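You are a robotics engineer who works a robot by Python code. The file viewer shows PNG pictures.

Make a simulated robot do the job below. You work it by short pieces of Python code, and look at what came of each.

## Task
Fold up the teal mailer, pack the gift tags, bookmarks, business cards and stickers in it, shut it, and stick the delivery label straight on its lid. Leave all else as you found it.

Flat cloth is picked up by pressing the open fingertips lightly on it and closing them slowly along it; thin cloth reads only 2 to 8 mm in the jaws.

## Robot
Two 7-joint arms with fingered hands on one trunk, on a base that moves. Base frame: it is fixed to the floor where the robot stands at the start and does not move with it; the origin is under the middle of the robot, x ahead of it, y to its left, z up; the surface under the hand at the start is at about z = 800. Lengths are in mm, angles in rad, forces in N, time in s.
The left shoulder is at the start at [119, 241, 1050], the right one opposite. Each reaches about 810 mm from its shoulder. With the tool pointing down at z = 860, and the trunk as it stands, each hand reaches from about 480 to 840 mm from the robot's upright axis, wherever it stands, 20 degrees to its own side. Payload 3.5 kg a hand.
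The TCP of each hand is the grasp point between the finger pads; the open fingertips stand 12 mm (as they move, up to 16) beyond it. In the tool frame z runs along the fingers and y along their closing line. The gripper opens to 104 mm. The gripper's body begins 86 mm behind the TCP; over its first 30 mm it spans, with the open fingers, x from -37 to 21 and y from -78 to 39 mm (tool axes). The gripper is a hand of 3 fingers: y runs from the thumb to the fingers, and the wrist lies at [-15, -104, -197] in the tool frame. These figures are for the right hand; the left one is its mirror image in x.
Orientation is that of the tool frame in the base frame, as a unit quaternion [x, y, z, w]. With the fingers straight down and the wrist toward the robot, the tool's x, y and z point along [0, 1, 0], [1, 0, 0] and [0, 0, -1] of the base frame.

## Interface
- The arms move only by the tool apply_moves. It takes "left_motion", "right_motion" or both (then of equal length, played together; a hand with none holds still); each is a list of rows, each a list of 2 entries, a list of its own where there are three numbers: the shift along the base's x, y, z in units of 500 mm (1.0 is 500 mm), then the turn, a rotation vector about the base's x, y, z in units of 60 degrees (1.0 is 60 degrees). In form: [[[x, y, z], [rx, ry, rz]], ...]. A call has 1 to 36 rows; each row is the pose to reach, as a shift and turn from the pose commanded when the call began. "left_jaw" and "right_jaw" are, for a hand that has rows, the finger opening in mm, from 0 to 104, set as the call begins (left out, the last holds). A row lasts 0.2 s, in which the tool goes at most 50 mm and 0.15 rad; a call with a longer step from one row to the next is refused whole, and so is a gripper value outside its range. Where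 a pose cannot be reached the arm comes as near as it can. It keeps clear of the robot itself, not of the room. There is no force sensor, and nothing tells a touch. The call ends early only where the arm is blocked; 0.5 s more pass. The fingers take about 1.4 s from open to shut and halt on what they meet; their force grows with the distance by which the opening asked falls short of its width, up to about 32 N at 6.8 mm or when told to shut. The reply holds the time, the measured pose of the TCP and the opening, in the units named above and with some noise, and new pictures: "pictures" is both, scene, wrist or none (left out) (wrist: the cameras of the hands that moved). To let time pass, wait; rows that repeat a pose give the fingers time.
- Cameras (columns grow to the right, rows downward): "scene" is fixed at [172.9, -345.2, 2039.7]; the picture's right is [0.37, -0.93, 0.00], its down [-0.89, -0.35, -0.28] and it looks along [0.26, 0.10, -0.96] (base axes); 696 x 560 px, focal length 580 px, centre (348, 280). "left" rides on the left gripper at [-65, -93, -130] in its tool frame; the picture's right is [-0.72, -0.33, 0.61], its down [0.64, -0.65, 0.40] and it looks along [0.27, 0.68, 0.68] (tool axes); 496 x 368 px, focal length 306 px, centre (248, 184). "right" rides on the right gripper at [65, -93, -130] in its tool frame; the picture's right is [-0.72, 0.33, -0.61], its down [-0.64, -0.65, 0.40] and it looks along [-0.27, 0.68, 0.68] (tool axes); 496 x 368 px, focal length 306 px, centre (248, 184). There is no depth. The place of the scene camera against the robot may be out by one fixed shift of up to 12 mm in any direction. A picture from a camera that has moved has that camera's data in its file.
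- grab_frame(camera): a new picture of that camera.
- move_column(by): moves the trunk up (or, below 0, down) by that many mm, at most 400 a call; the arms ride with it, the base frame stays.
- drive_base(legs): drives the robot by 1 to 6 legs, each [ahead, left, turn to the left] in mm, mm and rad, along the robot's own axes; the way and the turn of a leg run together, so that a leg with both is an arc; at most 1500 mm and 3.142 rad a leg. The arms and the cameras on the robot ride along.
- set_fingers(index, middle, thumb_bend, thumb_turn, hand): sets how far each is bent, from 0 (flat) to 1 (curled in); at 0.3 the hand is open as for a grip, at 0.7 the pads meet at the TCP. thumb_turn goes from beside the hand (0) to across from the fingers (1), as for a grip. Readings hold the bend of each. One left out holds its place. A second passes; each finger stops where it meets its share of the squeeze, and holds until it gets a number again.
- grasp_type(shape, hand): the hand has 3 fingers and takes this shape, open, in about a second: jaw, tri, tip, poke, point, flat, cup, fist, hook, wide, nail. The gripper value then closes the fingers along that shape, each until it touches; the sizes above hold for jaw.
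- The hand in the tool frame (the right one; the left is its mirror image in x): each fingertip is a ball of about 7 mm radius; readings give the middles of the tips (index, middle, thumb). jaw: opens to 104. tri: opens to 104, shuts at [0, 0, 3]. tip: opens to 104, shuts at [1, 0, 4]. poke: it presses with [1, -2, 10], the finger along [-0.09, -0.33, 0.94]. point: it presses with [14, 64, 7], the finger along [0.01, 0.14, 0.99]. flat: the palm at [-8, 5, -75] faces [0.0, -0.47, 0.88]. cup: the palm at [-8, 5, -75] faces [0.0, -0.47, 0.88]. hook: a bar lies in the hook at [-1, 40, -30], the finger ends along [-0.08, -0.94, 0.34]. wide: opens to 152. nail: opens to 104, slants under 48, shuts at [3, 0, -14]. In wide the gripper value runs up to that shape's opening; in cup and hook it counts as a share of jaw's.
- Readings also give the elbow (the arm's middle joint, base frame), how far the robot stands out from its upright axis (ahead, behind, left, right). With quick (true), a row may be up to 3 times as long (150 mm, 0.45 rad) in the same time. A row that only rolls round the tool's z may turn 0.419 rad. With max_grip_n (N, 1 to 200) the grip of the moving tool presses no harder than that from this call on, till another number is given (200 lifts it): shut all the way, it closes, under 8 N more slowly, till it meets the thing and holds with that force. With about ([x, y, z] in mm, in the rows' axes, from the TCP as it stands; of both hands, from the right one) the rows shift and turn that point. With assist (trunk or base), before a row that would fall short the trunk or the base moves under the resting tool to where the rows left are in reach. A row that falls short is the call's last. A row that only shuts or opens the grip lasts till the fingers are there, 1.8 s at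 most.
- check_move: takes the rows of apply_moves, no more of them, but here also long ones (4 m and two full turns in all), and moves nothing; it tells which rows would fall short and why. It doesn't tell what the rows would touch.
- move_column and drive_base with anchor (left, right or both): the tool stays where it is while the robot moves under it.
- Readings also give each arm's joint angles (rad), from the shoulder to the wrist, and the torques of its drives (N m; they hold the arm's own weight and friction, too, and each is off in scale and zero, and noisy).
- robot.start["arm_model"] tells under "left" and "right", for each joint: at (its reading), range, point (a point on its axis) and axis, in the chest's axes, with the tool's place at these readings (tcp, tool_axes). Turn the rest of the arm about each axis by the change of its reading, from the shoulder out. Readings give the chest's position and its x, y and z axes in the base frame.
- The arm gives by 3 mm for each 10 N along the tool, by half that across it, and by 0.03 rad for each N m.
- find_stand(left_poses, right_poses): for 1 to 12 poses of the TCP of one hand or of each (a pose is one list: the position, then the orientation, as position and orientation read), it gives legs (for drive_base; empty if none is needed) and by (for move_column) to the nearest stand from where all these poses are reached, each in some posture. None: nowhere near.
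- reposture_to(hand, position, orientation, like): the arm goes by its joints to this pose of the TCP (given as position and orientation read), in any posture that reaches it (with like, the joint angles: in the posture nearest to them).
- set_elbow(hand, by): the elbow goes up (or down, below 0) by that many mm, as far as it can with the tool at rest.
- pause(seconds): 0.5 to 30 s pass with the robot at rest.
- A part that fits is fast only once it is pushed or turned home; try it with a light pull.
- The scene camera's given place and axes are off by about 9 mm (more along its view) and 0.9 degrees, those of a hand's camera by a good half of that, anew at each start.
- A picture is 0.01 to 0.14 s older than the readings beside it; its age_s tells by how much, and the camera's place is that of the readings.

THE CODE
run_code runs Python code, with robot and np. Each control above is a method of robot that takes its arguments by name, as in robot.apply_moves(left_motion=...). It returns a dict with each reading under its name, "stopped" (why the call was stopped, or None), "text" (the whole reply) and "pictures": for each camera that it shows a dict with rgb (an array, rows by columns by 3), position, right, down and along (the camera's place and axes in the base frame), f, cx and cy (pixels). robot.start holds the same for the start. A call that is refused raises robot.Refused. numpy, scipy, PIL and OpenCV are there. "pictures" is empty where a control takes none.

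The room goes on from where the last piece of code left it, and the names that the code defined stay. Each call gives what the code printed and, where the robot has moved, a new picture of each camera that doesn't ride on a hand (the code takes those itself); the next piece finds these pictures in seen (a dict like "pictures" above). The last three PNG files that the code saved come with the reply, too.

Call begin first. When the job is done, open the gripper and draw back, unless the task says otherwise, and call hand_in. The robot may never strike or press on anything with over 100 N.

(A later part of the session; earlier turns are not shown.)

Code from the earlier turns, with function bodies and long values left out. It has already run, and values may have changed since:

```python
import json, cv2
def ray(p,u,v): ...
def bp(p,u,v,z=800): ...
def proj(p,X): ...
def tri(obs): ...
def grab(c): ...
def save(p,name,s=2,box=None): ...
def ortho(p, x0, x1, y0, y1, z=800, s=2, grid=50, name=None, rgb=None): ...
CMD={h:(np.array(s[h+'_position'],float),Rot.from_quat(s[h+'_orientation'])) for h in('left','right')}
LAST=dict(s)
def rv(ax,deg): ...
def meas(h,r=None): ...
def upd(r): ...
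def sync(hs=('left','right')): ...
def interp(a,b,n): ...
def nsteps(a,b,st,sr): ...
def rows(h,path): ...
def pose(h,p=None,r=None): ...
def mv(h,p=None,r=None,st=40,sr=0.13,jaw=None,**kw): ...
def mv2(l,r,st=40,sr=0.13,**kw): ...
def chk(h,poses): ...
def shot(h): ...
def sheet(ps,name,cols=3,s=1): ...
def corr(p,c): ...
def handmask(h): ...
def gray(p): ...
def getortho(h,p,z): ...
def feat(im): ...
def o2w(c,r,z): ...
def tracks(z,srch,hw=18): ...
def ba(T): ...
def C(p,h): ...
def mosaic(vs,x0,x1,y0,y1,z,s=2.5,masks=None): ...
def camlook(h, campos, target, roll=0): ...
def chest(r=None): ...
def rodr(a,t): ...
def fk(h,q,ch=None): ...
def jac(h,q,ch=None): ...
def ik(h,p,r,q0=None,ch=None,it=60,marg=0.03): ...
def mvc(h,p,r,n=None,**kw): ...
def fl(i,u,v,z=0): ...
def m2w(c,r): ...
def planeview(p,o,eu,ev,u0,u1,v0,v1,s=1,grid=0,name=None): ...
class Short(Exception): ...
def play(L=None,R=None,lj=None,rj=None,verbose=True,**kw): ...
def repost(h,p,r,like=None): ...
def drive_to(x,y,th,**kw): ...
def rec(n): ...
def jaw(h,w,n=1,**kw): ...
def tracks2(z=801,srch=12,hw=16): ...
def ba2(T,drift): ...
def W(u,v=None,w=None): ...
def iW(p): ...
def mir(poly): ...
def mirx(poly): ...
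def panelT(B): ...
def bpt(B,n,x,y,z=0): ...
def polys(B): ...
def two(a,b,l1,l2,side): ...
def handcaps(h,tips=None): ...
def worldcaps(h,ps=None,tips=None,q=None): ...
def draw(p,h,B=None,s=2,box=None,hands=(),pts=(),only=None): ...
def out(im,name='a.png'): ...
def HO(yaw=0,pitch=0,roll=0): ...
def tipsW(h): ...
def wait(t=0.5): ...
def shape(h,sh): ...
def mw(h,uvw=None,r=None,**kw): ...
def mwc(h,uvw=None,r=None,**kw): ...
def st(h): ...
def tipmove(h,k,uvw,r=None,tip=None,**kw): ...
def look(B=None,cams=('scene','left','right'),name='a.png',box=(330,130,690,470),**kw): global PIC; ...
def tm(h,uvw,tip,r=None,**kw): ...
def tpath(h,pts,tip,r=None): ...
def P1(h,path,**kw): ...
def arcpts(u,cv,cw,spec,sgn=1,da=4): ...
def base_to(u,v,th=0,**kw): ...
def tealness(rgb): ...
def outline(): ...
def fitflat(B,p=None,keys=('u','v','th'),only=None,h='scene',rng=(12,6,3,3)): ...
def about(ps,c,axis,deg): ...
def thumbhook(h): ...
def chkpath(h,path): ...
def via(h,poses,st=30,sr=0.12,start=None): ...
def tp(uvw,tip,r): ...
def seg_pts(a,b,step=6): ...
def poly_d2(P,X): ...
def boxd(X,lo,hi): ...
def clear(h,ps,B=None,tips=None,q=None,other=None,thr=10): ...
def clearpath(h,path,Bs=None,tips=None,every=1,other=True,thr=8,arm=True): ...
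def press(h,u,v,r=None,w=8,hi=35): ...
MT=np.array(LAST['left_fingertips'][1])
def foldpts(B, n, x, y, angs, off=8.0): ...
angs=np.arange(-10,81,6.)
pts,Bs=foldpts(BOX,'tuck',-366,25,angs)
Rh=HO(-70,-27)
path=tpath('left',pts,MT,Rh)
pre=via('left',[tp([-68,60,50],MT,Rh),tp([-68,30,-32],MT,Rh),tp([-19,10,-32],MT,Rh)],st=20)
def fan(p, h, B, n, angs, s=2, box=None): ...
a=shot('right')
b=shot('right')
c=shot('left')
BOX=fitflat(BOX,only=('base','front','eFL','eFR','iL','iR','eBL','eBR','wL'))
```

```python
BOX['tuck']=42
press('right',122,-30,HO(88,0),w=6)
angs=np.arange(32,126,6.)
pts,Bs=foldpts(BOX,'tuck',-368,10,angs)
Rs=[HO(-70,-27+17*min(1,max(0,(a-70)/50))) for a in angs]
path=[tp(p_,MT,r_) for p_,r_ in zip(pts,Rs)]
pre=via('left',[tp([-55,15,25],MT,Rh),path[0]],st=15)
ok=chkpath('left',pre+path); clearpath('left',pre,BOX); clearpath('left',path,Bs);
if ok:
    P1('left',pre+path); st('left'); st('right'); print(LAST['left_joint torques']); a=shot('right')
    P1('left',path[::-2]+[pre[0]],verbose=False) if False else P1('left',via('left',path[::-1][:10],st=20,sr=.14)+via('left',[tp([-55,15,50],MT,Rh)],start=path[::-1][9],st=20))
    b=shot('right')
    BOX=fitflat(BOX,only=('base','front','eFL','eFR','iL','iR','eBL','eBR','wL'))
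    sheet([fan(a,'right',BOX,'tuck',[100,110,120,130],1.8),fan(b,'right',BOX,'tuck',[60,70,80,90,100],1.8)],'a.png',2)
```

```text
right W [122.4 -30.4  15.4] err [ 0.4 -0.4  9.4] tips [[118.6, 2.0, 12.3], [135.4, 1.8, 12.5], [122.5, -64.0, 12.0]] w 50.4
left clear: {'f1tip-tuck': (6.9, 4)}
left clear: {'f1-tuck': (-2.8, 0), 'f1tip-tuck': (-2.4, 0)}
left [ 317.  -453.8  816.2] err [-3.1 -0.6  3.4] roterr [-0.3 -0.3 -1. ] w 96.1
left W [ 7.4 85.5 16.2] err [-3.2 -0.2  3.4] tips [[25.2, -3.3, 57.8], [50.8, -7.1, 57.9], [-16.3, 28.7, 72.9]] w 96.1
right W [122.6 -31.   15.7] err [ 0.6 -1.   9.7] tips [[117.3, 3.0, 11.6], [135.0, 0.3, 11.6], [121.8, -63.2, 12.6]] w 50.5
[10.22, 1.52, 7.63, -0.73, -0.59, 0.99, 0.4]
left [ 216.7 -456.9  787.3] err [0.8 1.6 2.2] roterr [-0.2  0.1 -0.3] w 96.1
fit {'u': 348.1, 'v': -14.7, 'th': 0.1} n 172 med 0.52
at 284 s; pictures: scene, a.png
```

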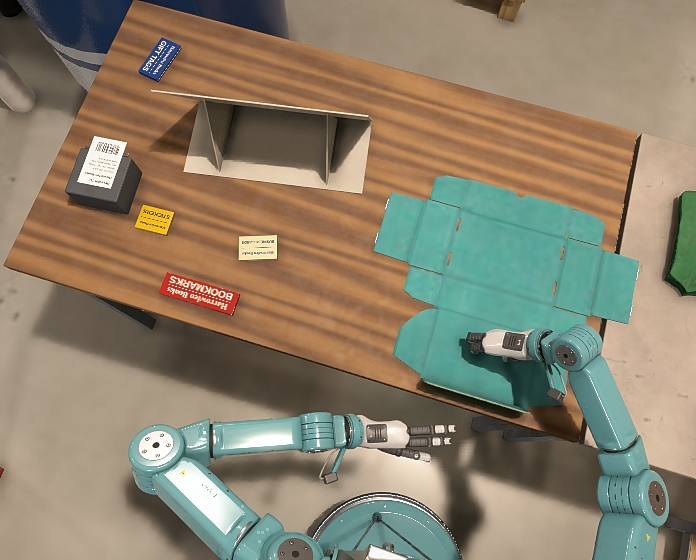

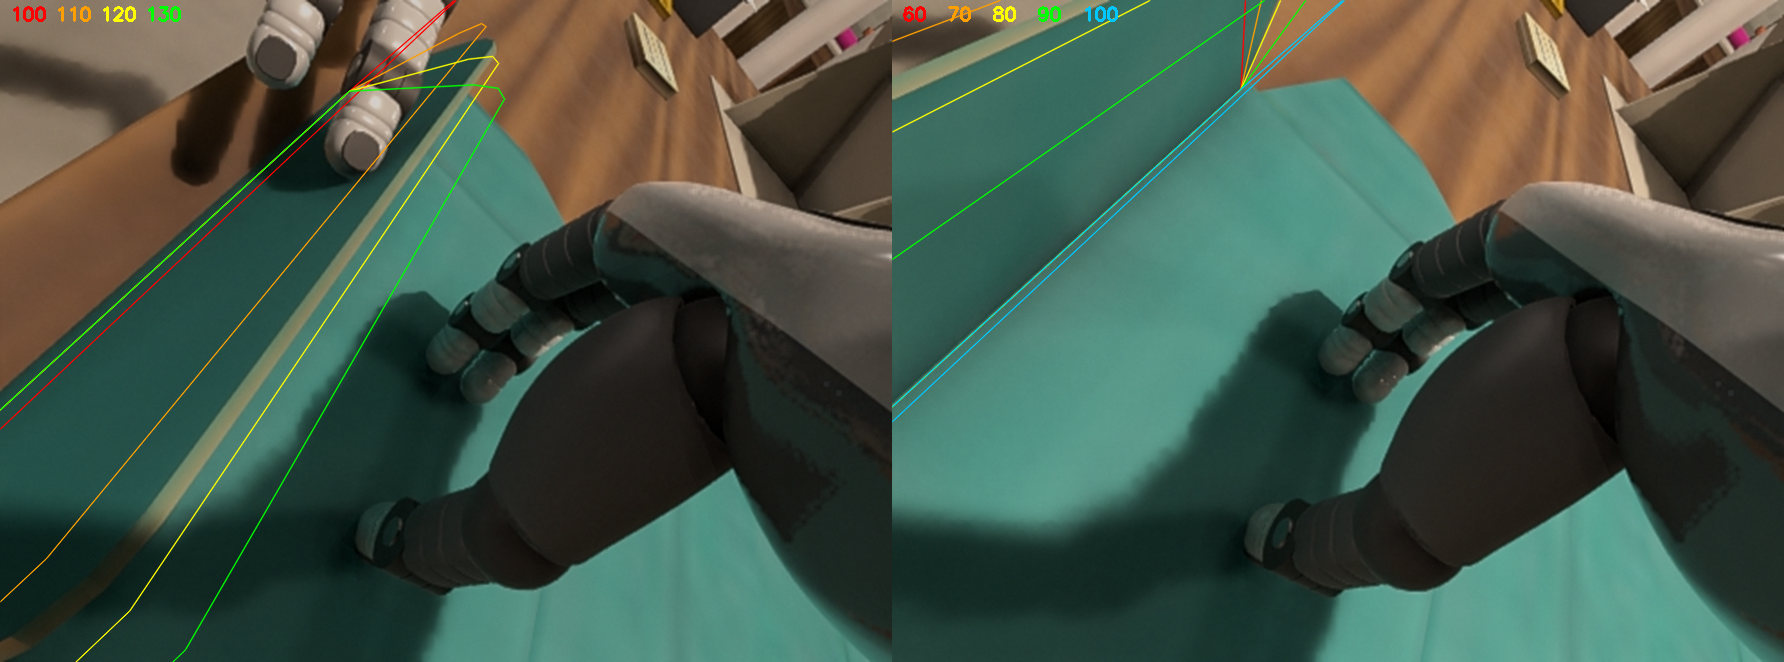

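```python
BOX['tuck']=75
mw('right',[122,-30,130],st=25,verbose=False)
mw('left',[-40,120,120],HO(-70,-10),verbose=False)
shape('left','jaw'); jaw('left',50)
mv2((W(20,300,200),HO(-45,0)),(W(120,-170,200),HO(20,0)))
base_to(-340,0)
jaw('right',90)
c0=np.array([BOX['u'],BOX['v']]);c1=np.array([295,55.])
def spin(h,c0,c1,dth,off,yaw0,w,n):
    # hand pressed at c0+off while the blank's centre goes c0->c1 and turns by dth
    o=[]
    for t in np.arange(0,n+1)/n:
        c=c0+(c1-c0)*t; d=rv('z',dth*t+1e-9).apply([*off,0])[:2]; o.append((W(*(c+d),w),HO(yaw0+dth*t,0)))
    return o
path=spin('right',c0,c1,90,(-10,-10),-15,7,24)
pre=via('right',[(path[0][0]+[0,0,140],path[0][1]),(path[0][0]+[0,0,14],path[0][1])])
print(chkpath('right',pre+path))
```

```text
left [ 304.4 -240.8 1000.4] err [-2.  -1.6  0.4] roterr [-0.3 -0.1 -0.1] w 49.3
right [ 455.1 -695.6 1000.9] err [-1.3  0.1  0.9] roterr [-0.  -0.  -0.2] w 49.3
drive None [-23.2, -570.3, 0.105] [663.0, 240.0, 596.0, 474.0]
base W [-343.3    6.2    0. ] -0.1539431511263566
True
at 297 s; pictures: scene
```

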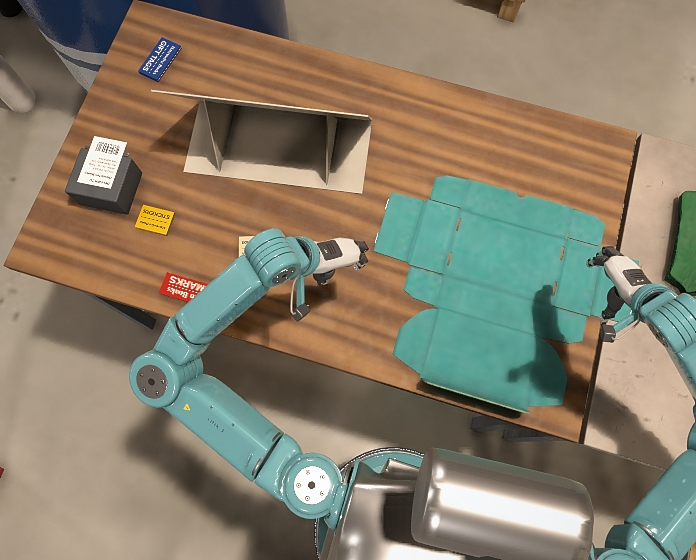

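```python
clearpath('right',pre,BOX,every=2)
P1('right',pre); P1('right',interp(pre[-1],path[0],4)); st('right')
P1('right',path[1:9]); st('right')
B=dict(BOX); cc=c0+(c1-c0)/3; B.update(u=cc[0],v=cc[1],th=30); look(B,cams=('scene',))
```

```text
right clear: {'f1tip-base': (7.4, 10)}
right [ 657.3 -527.   822.1] err [-0.3  0.8  1.1] roterr [-0.1  0.2  0.1] w 91.8
right [ 657.7 -527.   812.7] err [0.1 0.8 5.7] roterr [-0.2 -0.8 -0.1] w 91.1
right W [338.3 -23.9  12.7] err [0.2 0.8 5.7] tips [[390.2, -31.9, 9.5], [385.2, -47.9, 8.9], [287.6, -10.4, 8.6]] w 91.1
right [ 648.1 -510.2  814.5] err [ 3.9 -0.6  7.5] roterr [ 0.1 -0.3 -0.2] w 86.1
right W [330.6  -6.2  14.5] err [ 3.8 -1.   7.5] tips [[377.6, 12.7, 10.2], [382.7, -5.3, 11.5], [283.2, -18.0, 10.6]] w 86.1
at 303 s; pictures: scene, s.png
```

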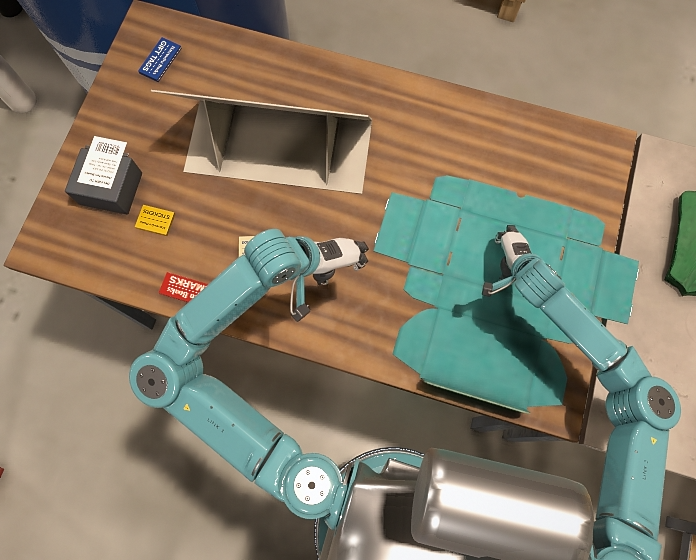

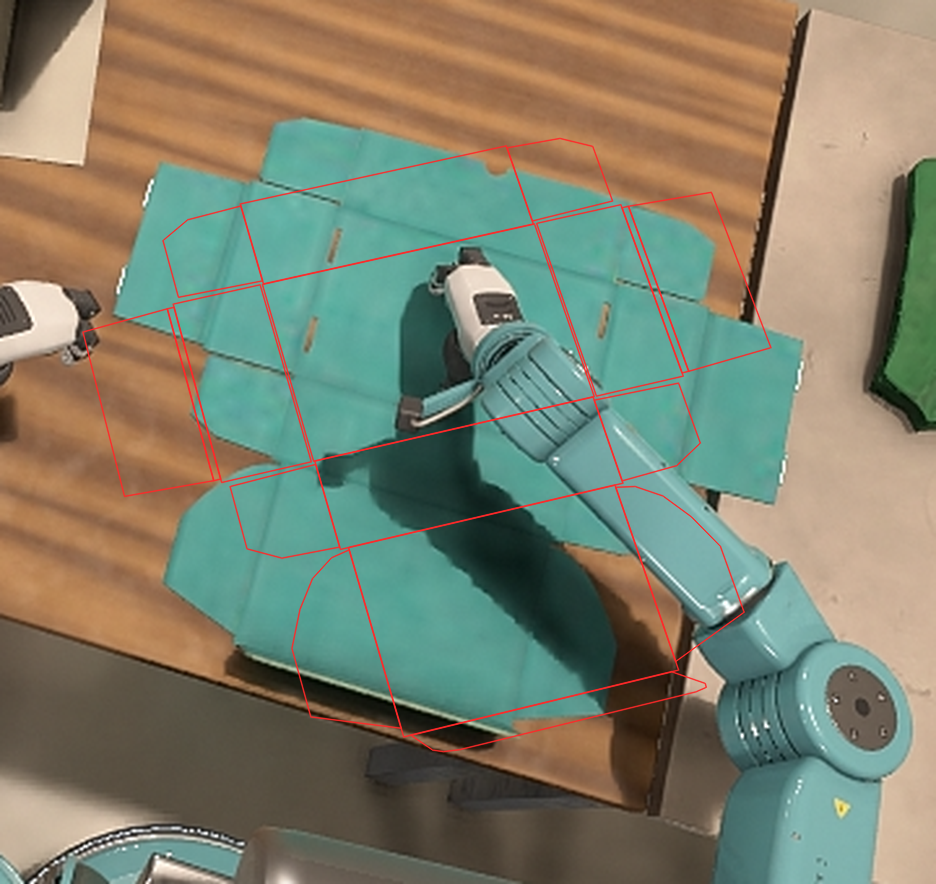

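```python
mw('right',[327,-5,60],st=15,verbose=False); mw('right',[200,-150,170],HO(10,0),verbose=False)
FL=('base','front','eFL','eFR','iL','iR','eBL','eBR','wL','wR')
BOX=fitflat(BOX,only=FL)
jaw('left',0); jaw('right',50)
PV=np.array([286.5,-6.5])
g=(bpt(BOX,'tuck',-368,40),HO(0,-12)); print(iW(g[0]))
up=(g[0]-g[1].apply([0,0,60]),g[1])
arc=[about(g,W(*PV,0),'z',a) for a in np.arange(4,90.1,3.9)]
pre=via('right',[up,g],st=20)
print(chkpath('right',pre+arc)); clearpath('right',pre,BOX,every=2)
lp=via('left',[(W(*PV,120),HO(-70,0)),(W(*PV,20),HO(-70,0))]); print(chkpath('left',lp))
clearpath('right',arc,None,every=2,other=worldcaps('left',lp[-1],q=ik('left',*lp[-1])[0]),thr=40);
```

```text
fit {'u': 347.9, 'v': -14.6, 'th': 0.0} n 199 med 0.51
[19.1 25.1 51.9]
right hand would fall short: row 7, 8, 9, 10, 11, 12, 13, 14, 15, 16, 17, 18, 19, 20 (row 7: the arm would meet the robot's body; short by 16.0 mm and 0.017 rad; another posture of the arm reaches the last pose; with assist the robot looks for a place from which the rows are in reach)
right fingerti
False
right clear: {}
True
right clear: {'thtip-table': (35.1, 6)}
at 310 s; pictures: scene
```

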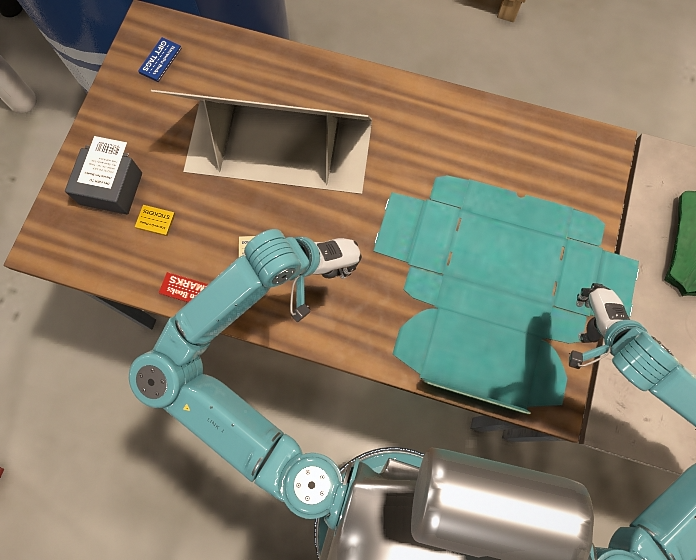

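```python
base_to(-415,0)
g=(bpt(BOX,'tuck',-366,10),HO(0,-8)); up=(g[0]-g[1].apply([0,0,55]),g[1])
arc=[about(g,W(*PV,0),'z',a) for a in np.linspace(4,90,23)]
pre=via('right',[up,g],st=20)
print(chkpath('right',pre+arc)); clearpath('right',pre,BOX,every=2)
lp=via('left',[(W(*PV,120),HO(-45,-10)),(W(*PV,20),HO(-45,-10))]); print(chkpath('left',lp))
clearpath('right',arc,None,every=2,other=worldcaps('left',lp[-1],q=ik('left',*lp[-1])[0]),thr=40);
```

```text
drive None [-87.4, -589.9, 0.105] [608.0, 240.0, 597.0, 494.0]
base W [-409.3   -6.4    0. ] -0.1539431511263566
right hand would fall short: row 10, 11, 19 (row 10: joint 4 at its end (1 is at the shoulder); short by 24.0 mm and 0.087 rad; the last pose is in reach with the trunk moved by -100.0 mm; with assist the robot looks for a place from which the rows are in reach)
right fingertips at the last pose, as
False
right clear: {}
True
right clear: {'thtip-table': (35.0, 4)}
at 312 s; pictures: scene
```

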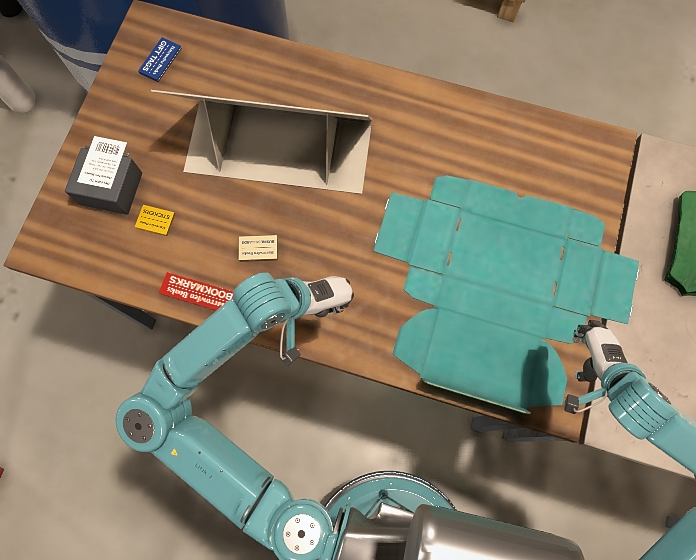

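```python
def wd(h,path):
    sh=fk(h,LAST[h+'_joint angles'])[2][1]; sx=1 if h=='right' else -1
    d=[np.linalg.norm(p+r.apply([-15*sx,-104,-197])-sh) for p,r in path]; return int(min(d)),int(max(d))
print(wd('right',arc))
for y in(40,70):
  for pt in(-5,3):
    g=(bpt(BOX,'tuck',-366,y),HO(0,pt)); up=(g[0]-g[1].apply([0,0,55]),g[1])
    arc=[about(g,W(*PV,0),'z',a) for a in np.linspace(4,90,23)]
    pre=via('right',[up,g],st=35)
    print(y,pt,wd('right',arc),chkpath('right',pre+arc))
```

```text
(228, 610)
40 -5 (237, 578) True
40 3 (263, 572) True
70 -5 (234, 549) True
70 3 (260, 542) True
at 312 s; pictures: scene
```

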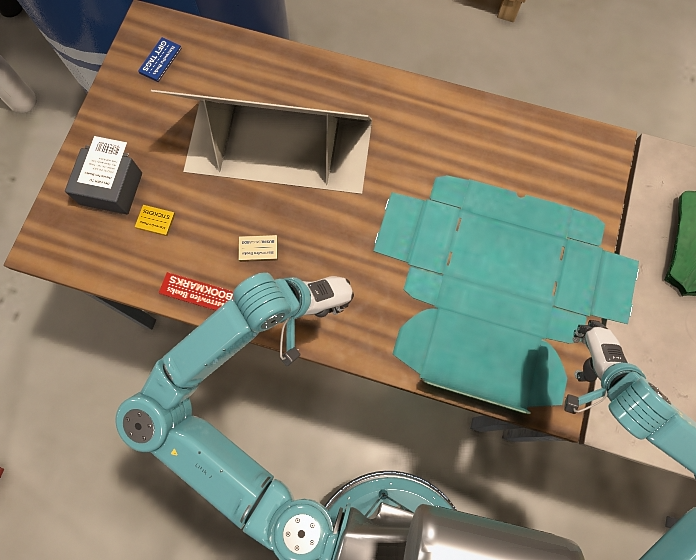

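```python
g=(bpt(BOX,'tuck',-366,50),HO(0,0)); up=(g[0]-g[1].apply([0,0,55]),g[1])
arc=[about(g,W(*PV,0),'z',a) for a in np.linspace(4,90,23)]
P1('left',lp); mw('left',[*PV,10],st=4); st('left')
pre=via('right',[up,g],st=25); clearpath('right',pre,BOX,every=2,thr=20)
P1('right',pre); jaw('right',0,max_grip_n=10); st('right'); print(LAST['right_fingertips'])
look()
```

```text
left [ 604.7 -515.1  819.1] err [ 0.4  0.2 -0.9] roterr [0.  0.1 0.1] w 0.0
left [ 602.4 -516.   813.5] err [-1.9 -0.7  3.5] roterr [-0.1 -0.1  0.1] w 0.0
left W [284.5  -7.   13.5] err [-2.  -0.5  3.5] tips [[281.6, -14.2, 9.9], [291.7, -2.2, 10.0], [285.1, -5.5, 12.8]] w 0.0
right clear: {}
right [ 335.6 -502.8  850.6] err [ 1.  -0.2  0.6] roterr [ 0.  -0.2  0.3] w 48.6
right W [20.8 35.  50.6] err [ 1.1 -0.2  0.6] tips [[27.5, 41.3, 46.6], [26.2, 23.4, 45.8], [13.3, 34.6, 48.1]] w 0.1
[[6.3, 6.7, 4.0], [-11.6, 5.3, 4.8], [-0.3, -7.5, 2.5]]
at 323 s; pictures: scene, a.png, s.png
```

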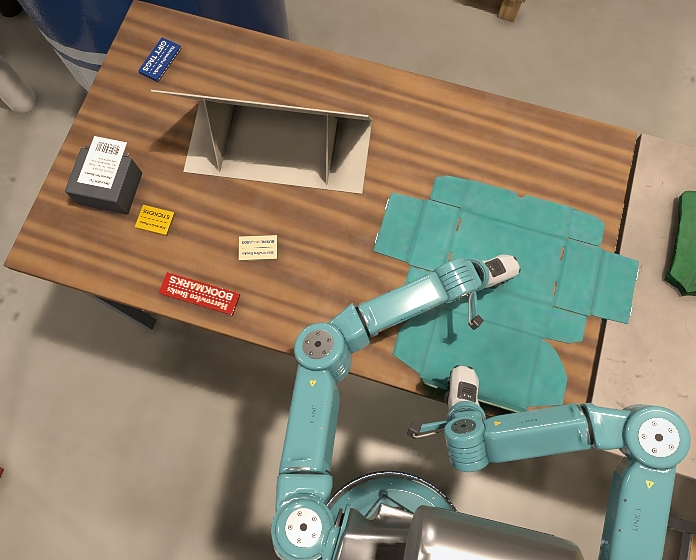

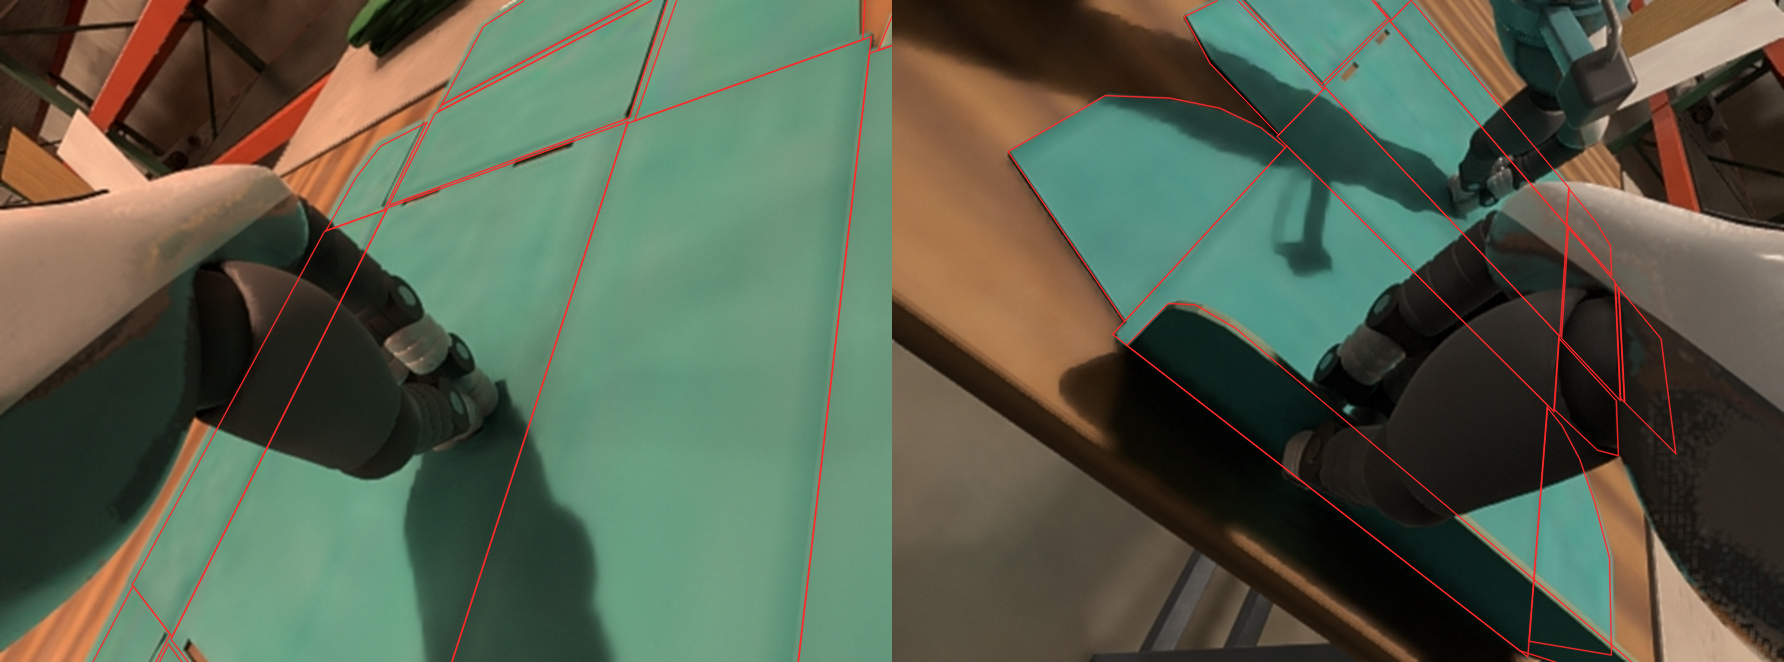

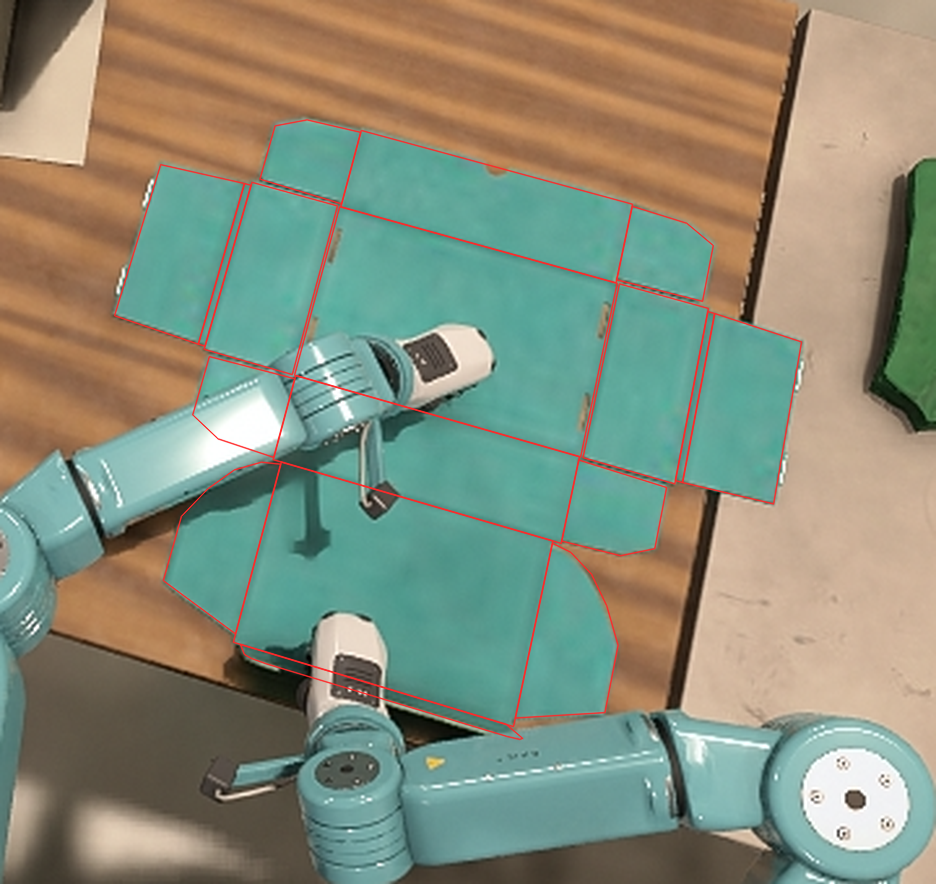

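```python
arc=[(p+[0,0,4],r) for p,r in arc]
play(R=[(g[0]+[0,0,4],g[1])]+arc[:12]); st('left')
def rotB(B,P,a):
    B=dict(B); c=np.array(P)+rv('z',a).apply([B['u']-P[0],B['v']-P[1],0])[:2]; B.update(u=c[0],v=c[1],th=B['th']+a); return B
look(rotB(BOX,PV,47),cams=('scene',),box=(300,110,690,500))
```

```text
right [ 413.7 -705.1  856.2] err [ 2.6 -1.2  2.2] roterr [ 0.3 -0.1 -0. ] w 0.0
left W [284.6  -6.5  14.1] err [-1.9 -0.   4.1] tips [[281.7, -13.7, 10.5], [292.0, -1.1, 13.3], [286.2, -5.7, 13.1]] w 0.0
at 326 s; pictures: scene, s.png
```

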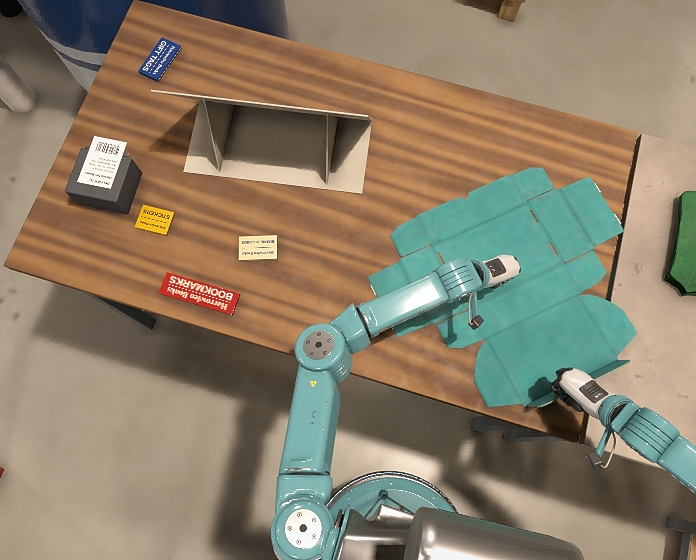

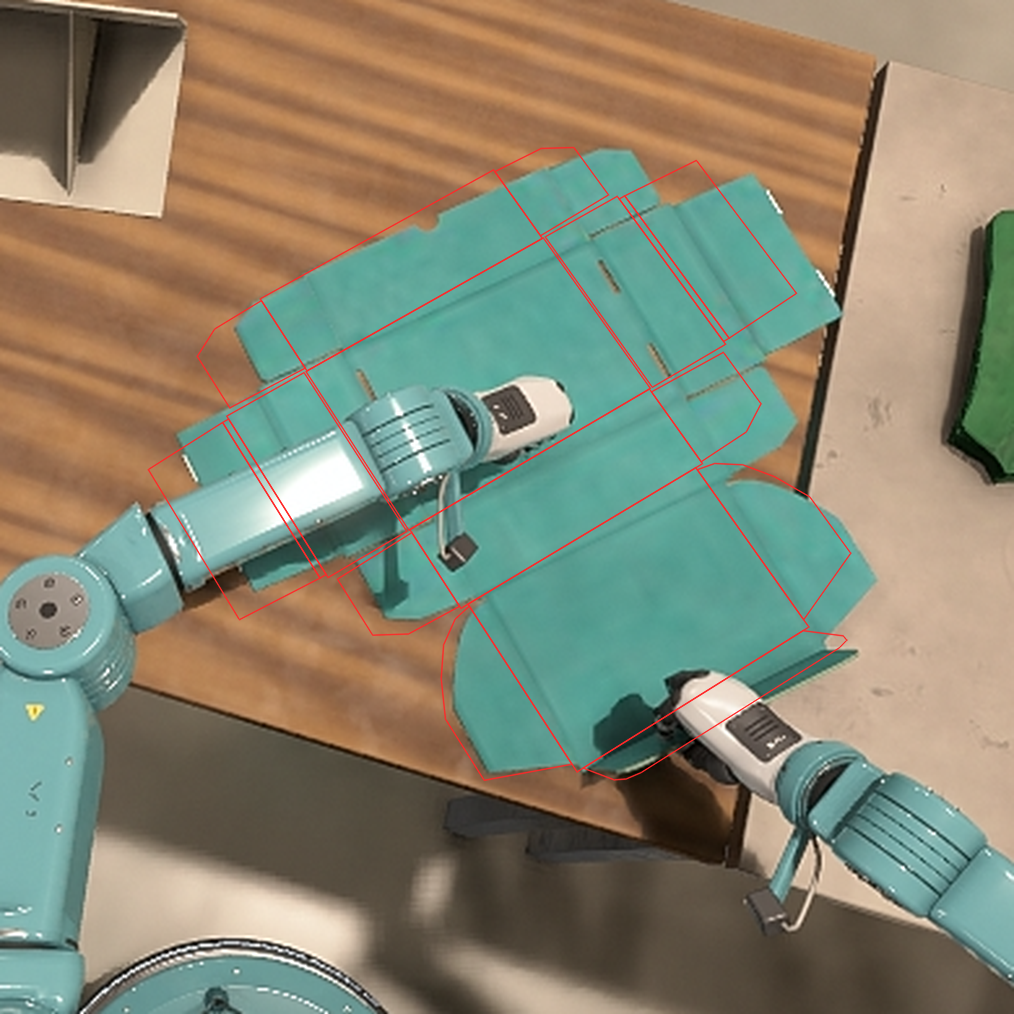

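```python
B=rotB(BOX,PV,42); B['u']+=25;B['v']-=30
BOX=fitflat(B,only=FL,rng=(16,10,6,3,3))
mw('left',[*PV,7],st=4,verbose=False); st('left')
play(R=arc[12:]); st('left')
BOX=fitflat(rotB(BOX,PV,45),only=FL,rng=(20,14,8,4,3))
look(cams=('scene',),box=(300,110,690,500))
```

```text
fit {'u': 348.0, 'v': 3.8, 'th': 42.0} n 201 med 0.52
left W [284.6  -6.5  14.1] err [-1.9 -0.   7.1] tips [[281.7, -13.7, 10.5], [292.0, -1.1, 13.3], [286.2, -5.7, 13.1]] w 0.0
right [ 591.9 -786.3  856.4] err [ 0.3 -1.3  2.4] roterr [ 0.  -0.1  0.1] w 0.0
left W [286.4  -6.9  13.6] err [-0.1 -0.4  6.6] tips [[282.5, -13.5, 9.6], [294.7, -0.7, 12.3], [287.1, -6.5, 13.6]] w 0.0
fit {'u': 335.2, 'v': 40.4, 'th': 82.3} n 201 med 0.47
at 329 s; pictures: scene, s.png
```

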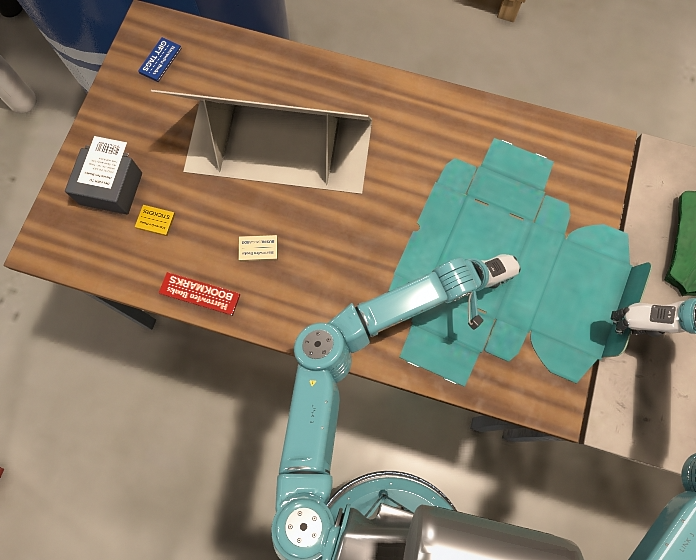

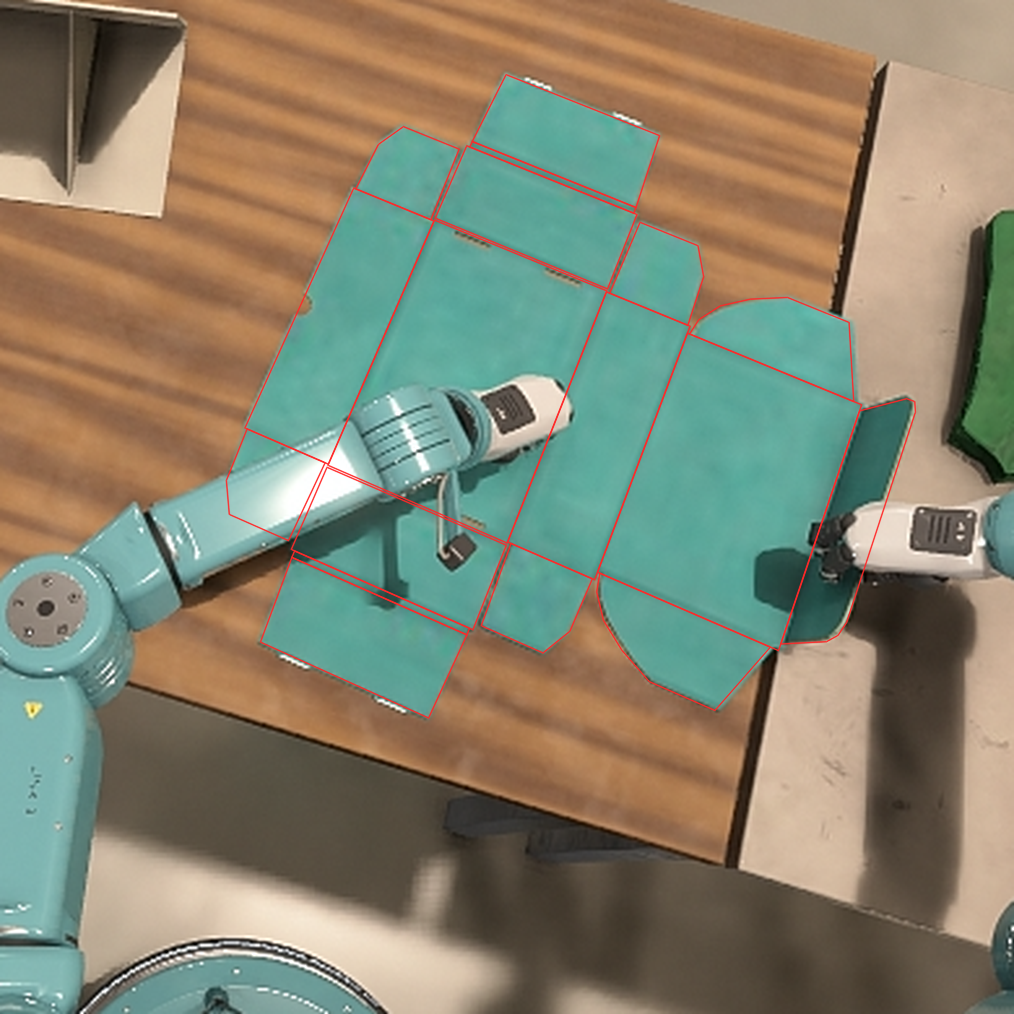

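```python
mw('left',[*PV,70],st=20,verbose=False)
def carry(h,B0,B1,n=None,lift=0):
    # moves the holding hand so that the blank goes rigidly from B0 to B1
    n=n or int(max(np.hypot(B1['u']-B0['u'],B1['v']-B0['v'])/12,abs(B1['th']-B0['th'])/3.5,1))+1
    p0,r0=CMD[h];c0=W(B0['u'],B0['v'],0);c1=W(B1['u'],B1['v'],0);o=[]
    for t in np.arange(1,n+1)/n:
        Rr=rv('z',(B1['th']-B0['th'])*t+1e-9);o.append((c0+(c1-c0)*t+Rr.apply(p0-c0),Rr*r0))
    return o
B1=dict(BOX);B1.update(u=200,v=60,th=91)
path=carry('right',BOX,B1); print(wd('right',path),chkpath('right',path))
play(R=path)
BOX=fitflat(B1,only=FL,rng=(20,14,8,4,3))
look(cams=('scene',),box=(300,110,690,500))
```

```text
(492, 558) True
right [ 504.8 -784.   854.2] err [0.4 0.9 0.2] roterr [0.1 0.1 0.2] w 0.0
fit {'u': 227.8, 'v': 60.5, 'th': 89.3} n 50 med 1.03
at 333 s; pictures: scene, s.png
```

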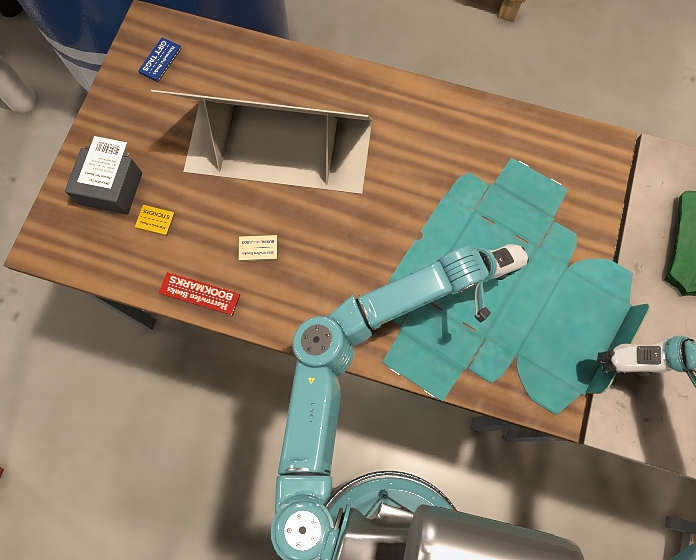

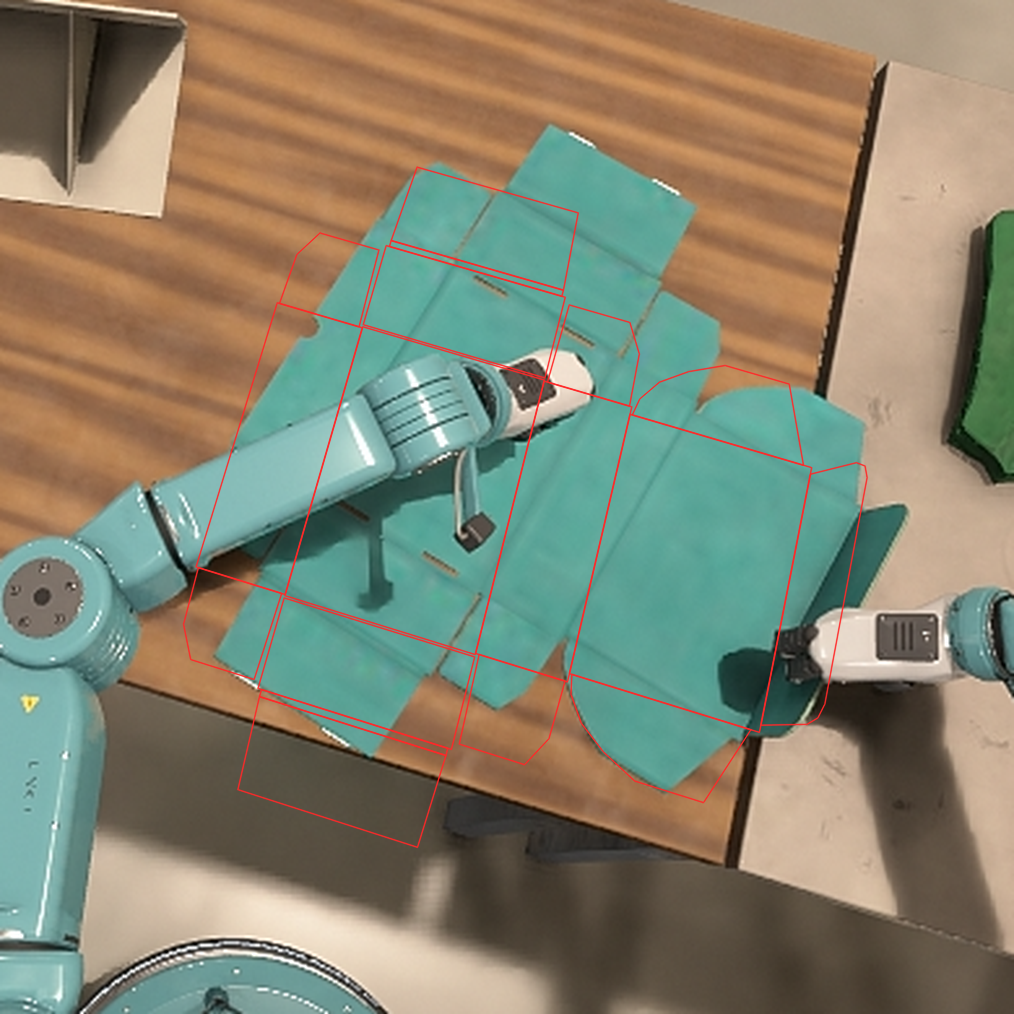

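```python
B1.update(u=290,v=35,th=75)
BOX=fitflat(B1,only=FL,rng=(24,16,10,6,3))
mw('right',None,HO(BOX['th']+3,0))
BOX=fitflat(BOX,only=FL,rng=(6,3))
c=panelT(BOX)['tuck']; print('pinch in tuck',(meas('right')[0]-c[1])@c[0], LAST['right_fingertips'])
mw('left',[200,130,130],HO(-45,-10),verbose=False)
look(box=(300,110,690,500))
```

```text
fit {'u': 294.0, 'v': 33.6, 'th': 73.9} n 201 med 0.44
right [ 505.3 -783.4  852.8] err [ 0.9  1.5 -1.2] roterr [0.1 0.1 0. ] w 0.3
fit {'u': 293.0, 'v': 33.6, 'th': 74.4} n 201 med 0.51
pinch in tuck [-366.9   49.3    7.5] [[6.2, 4.8, 4.5], [-10.4, 5.0, 2.7], [-1.6, -7.2, 2.8]]
at 336 s; pictures: scene, a.png, s.png
```

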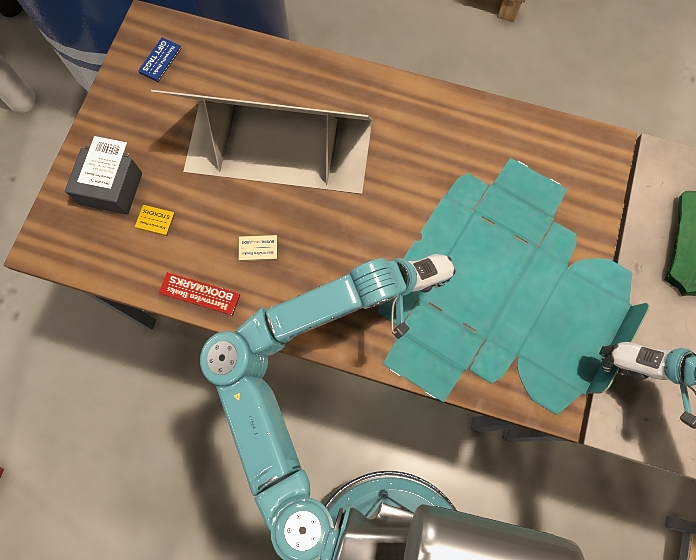

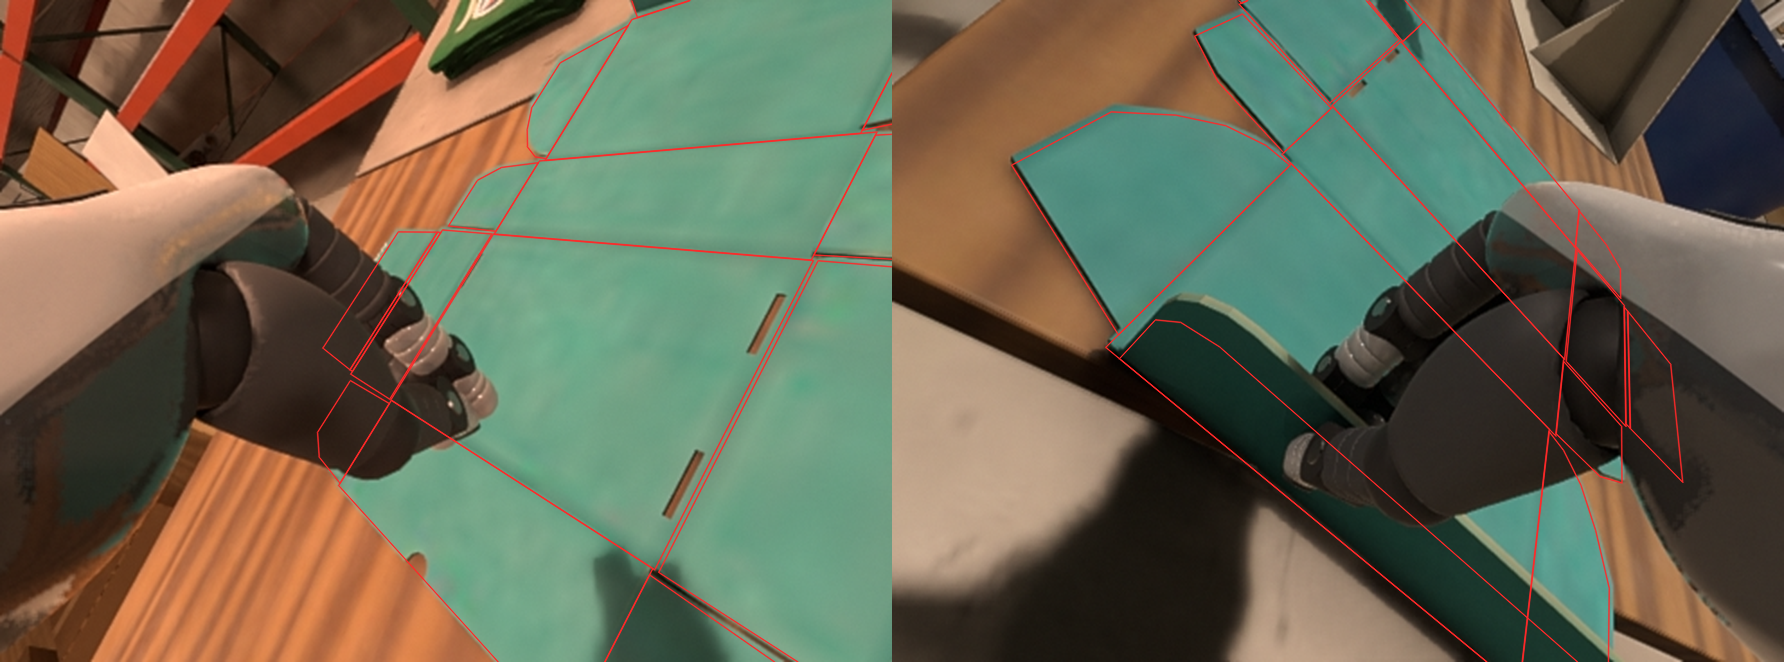

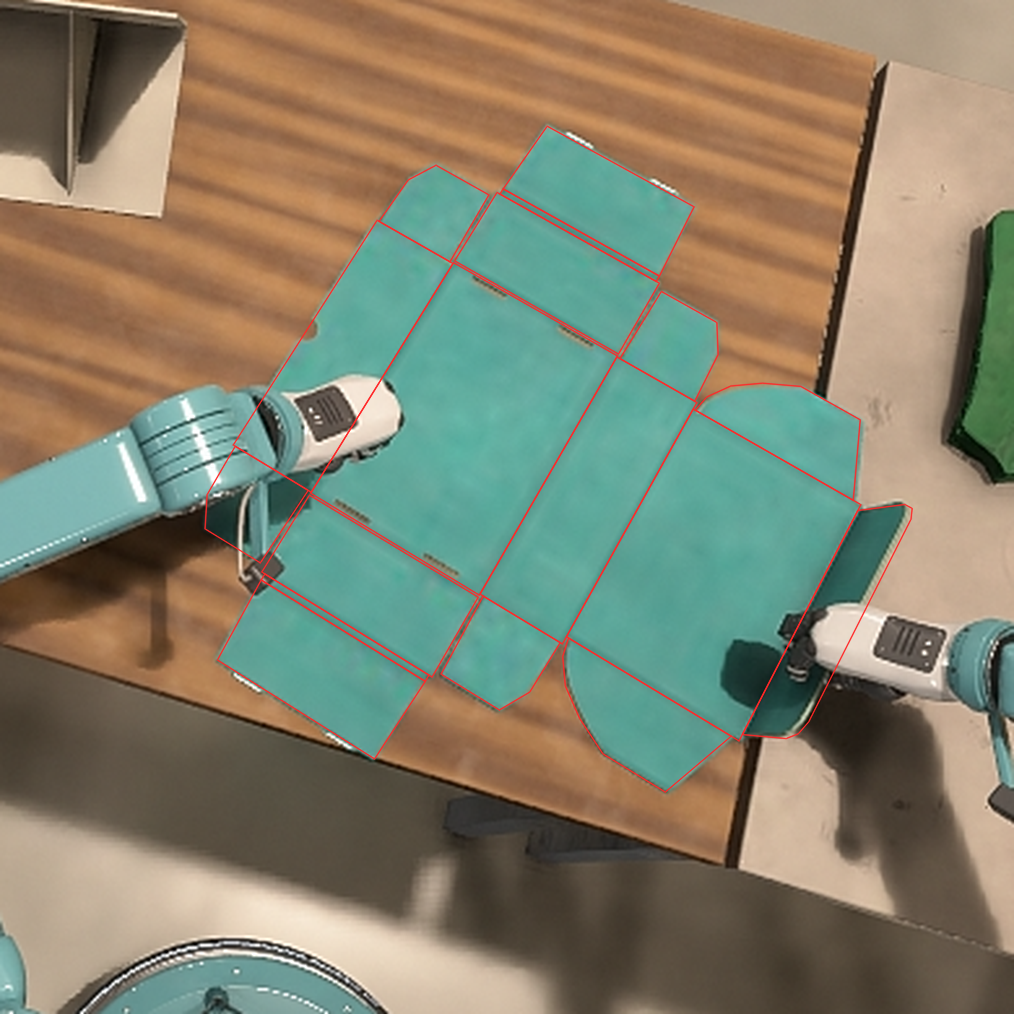

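```python
BOX['tuck']=83
old=CMD['right']; base_to(-335,0,anchor='right'); print(meas('right')[0]-old[0]); 
jaw('left',50)
def bw(B,x,y,z=0,n='base'): return iW(bpt(B,n,x,y,z))
hp=bw(BOX,-25,50); press('left',hp[0],hp[1],HO(-40,-8),w=6)
BOX=fitflat(BOX,only=FL,rng=(6,3))
c=panelT(BOX)['tuck']; pl=(CMD['right'][0]-c[1])@c[0]; print(pl)
ax=bpt(BOX,'base',-81,1)-bpt(BOX,'base',-81,0)
Bs=[];path=[]
for b in np.arange(3,76,3.):
    B=dict(BOX); l=min(b,31)*0.62; B.update(back=b,lid=l,tuck=83-max(0,b-30)*0.3); Bs.append(B)
    path.append((bpt(B,'tuck',*pl),rv(ax,(b+l)*0.42)*CMD['right'][1]))
print(wd('right',path),chkpath('right',path)); clearpath('right',path,None,every=3,thr=40); print(clear('left',meas('left'),Bs[-1],thr=30),iW(path[-1][0]))
```

```text
drive None [-14.5, -574.3, 0.107] [649.0, 240.0, 516.0, 581.0]
base W [-335.1    1.3    0. ] -0.03935159210019184
[ 0.8  1.5 -0.7]
left W [236.5  23.5  19.4] err [-1.7  0.5 13.4] tips [[256.8, -1.8, 19.5], [268.7, 11.2, 19.7], [213.4, 44.8, 11.4]] w 49.5
fit {'u': 293.2, 'v': 33.3, 'th': 74.2} n 201 med 0.57
[-367.9   48.6    0.4]
right hand would fall short: row 24, 25 (row 24: the arm is stretched; short by 11.0 mm and 0.017 rad; no clear posture reaches the last pose from here; it does with the base 100.0 mm ahead and 0.0 to the left; it does with the tool turned by [0.524, -0.07, -0.017] rad about the base axes; with assi
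(389, 602) False
right clear: {}
{('f0tip', 'table'): 12.0, ('f0tip', 'base'): 10.5, ('f1tip', 'table'): 12.2, ('f1tip', 'base'): 10.7, ('thtip', 'table'): 3.9, ('thtip', 'base'): 2.4} [236.    9.5 246.1]
at 343 s; pictures: scene
```

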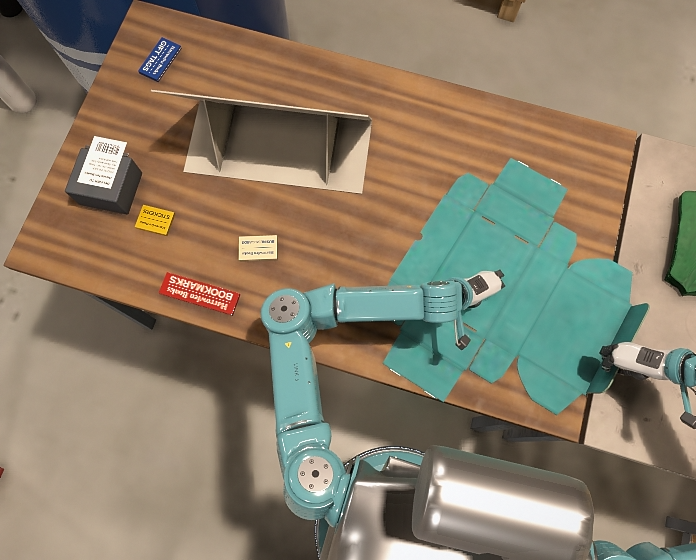

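```python
mw('left',[hp[0],hp[1],8],HO(-40,0),sr=0.05); st('left')
play(R=path[:12]); print(LAST['right_joint torques'],LAST['right_fingertips']); look(Bs[11],box=(300,110,690,500))
```

```text
left [ 553.5 -491.3  815. ] err [ 0.4 -0.2  7. ] roterr [-0.1  0.2 -0.2] w 49.6
left W [238.5  22.8  15. ] err [ 0.4 -0.2  7. ] tips [[258.7, -2.3, 10.9], [270.6, 10.7, 11.0], [213.6, 43.6, 12.2]] w 49.6
right [ 528.2 -659.2 1013.3] err [ 1.8 -0.8  2.2] roterr [-0.2  0.   0. ] w 0.0
[9.81, -0.58, 6.06, -1.76, -0.22, 1.02, 0.09] [[7.1, 6.0, 4.6], [-11.2, 4.6, 4.0], [1.4, -8.2, 2.4]]
at 347 s; pictures: scene, a.png, s.png
```

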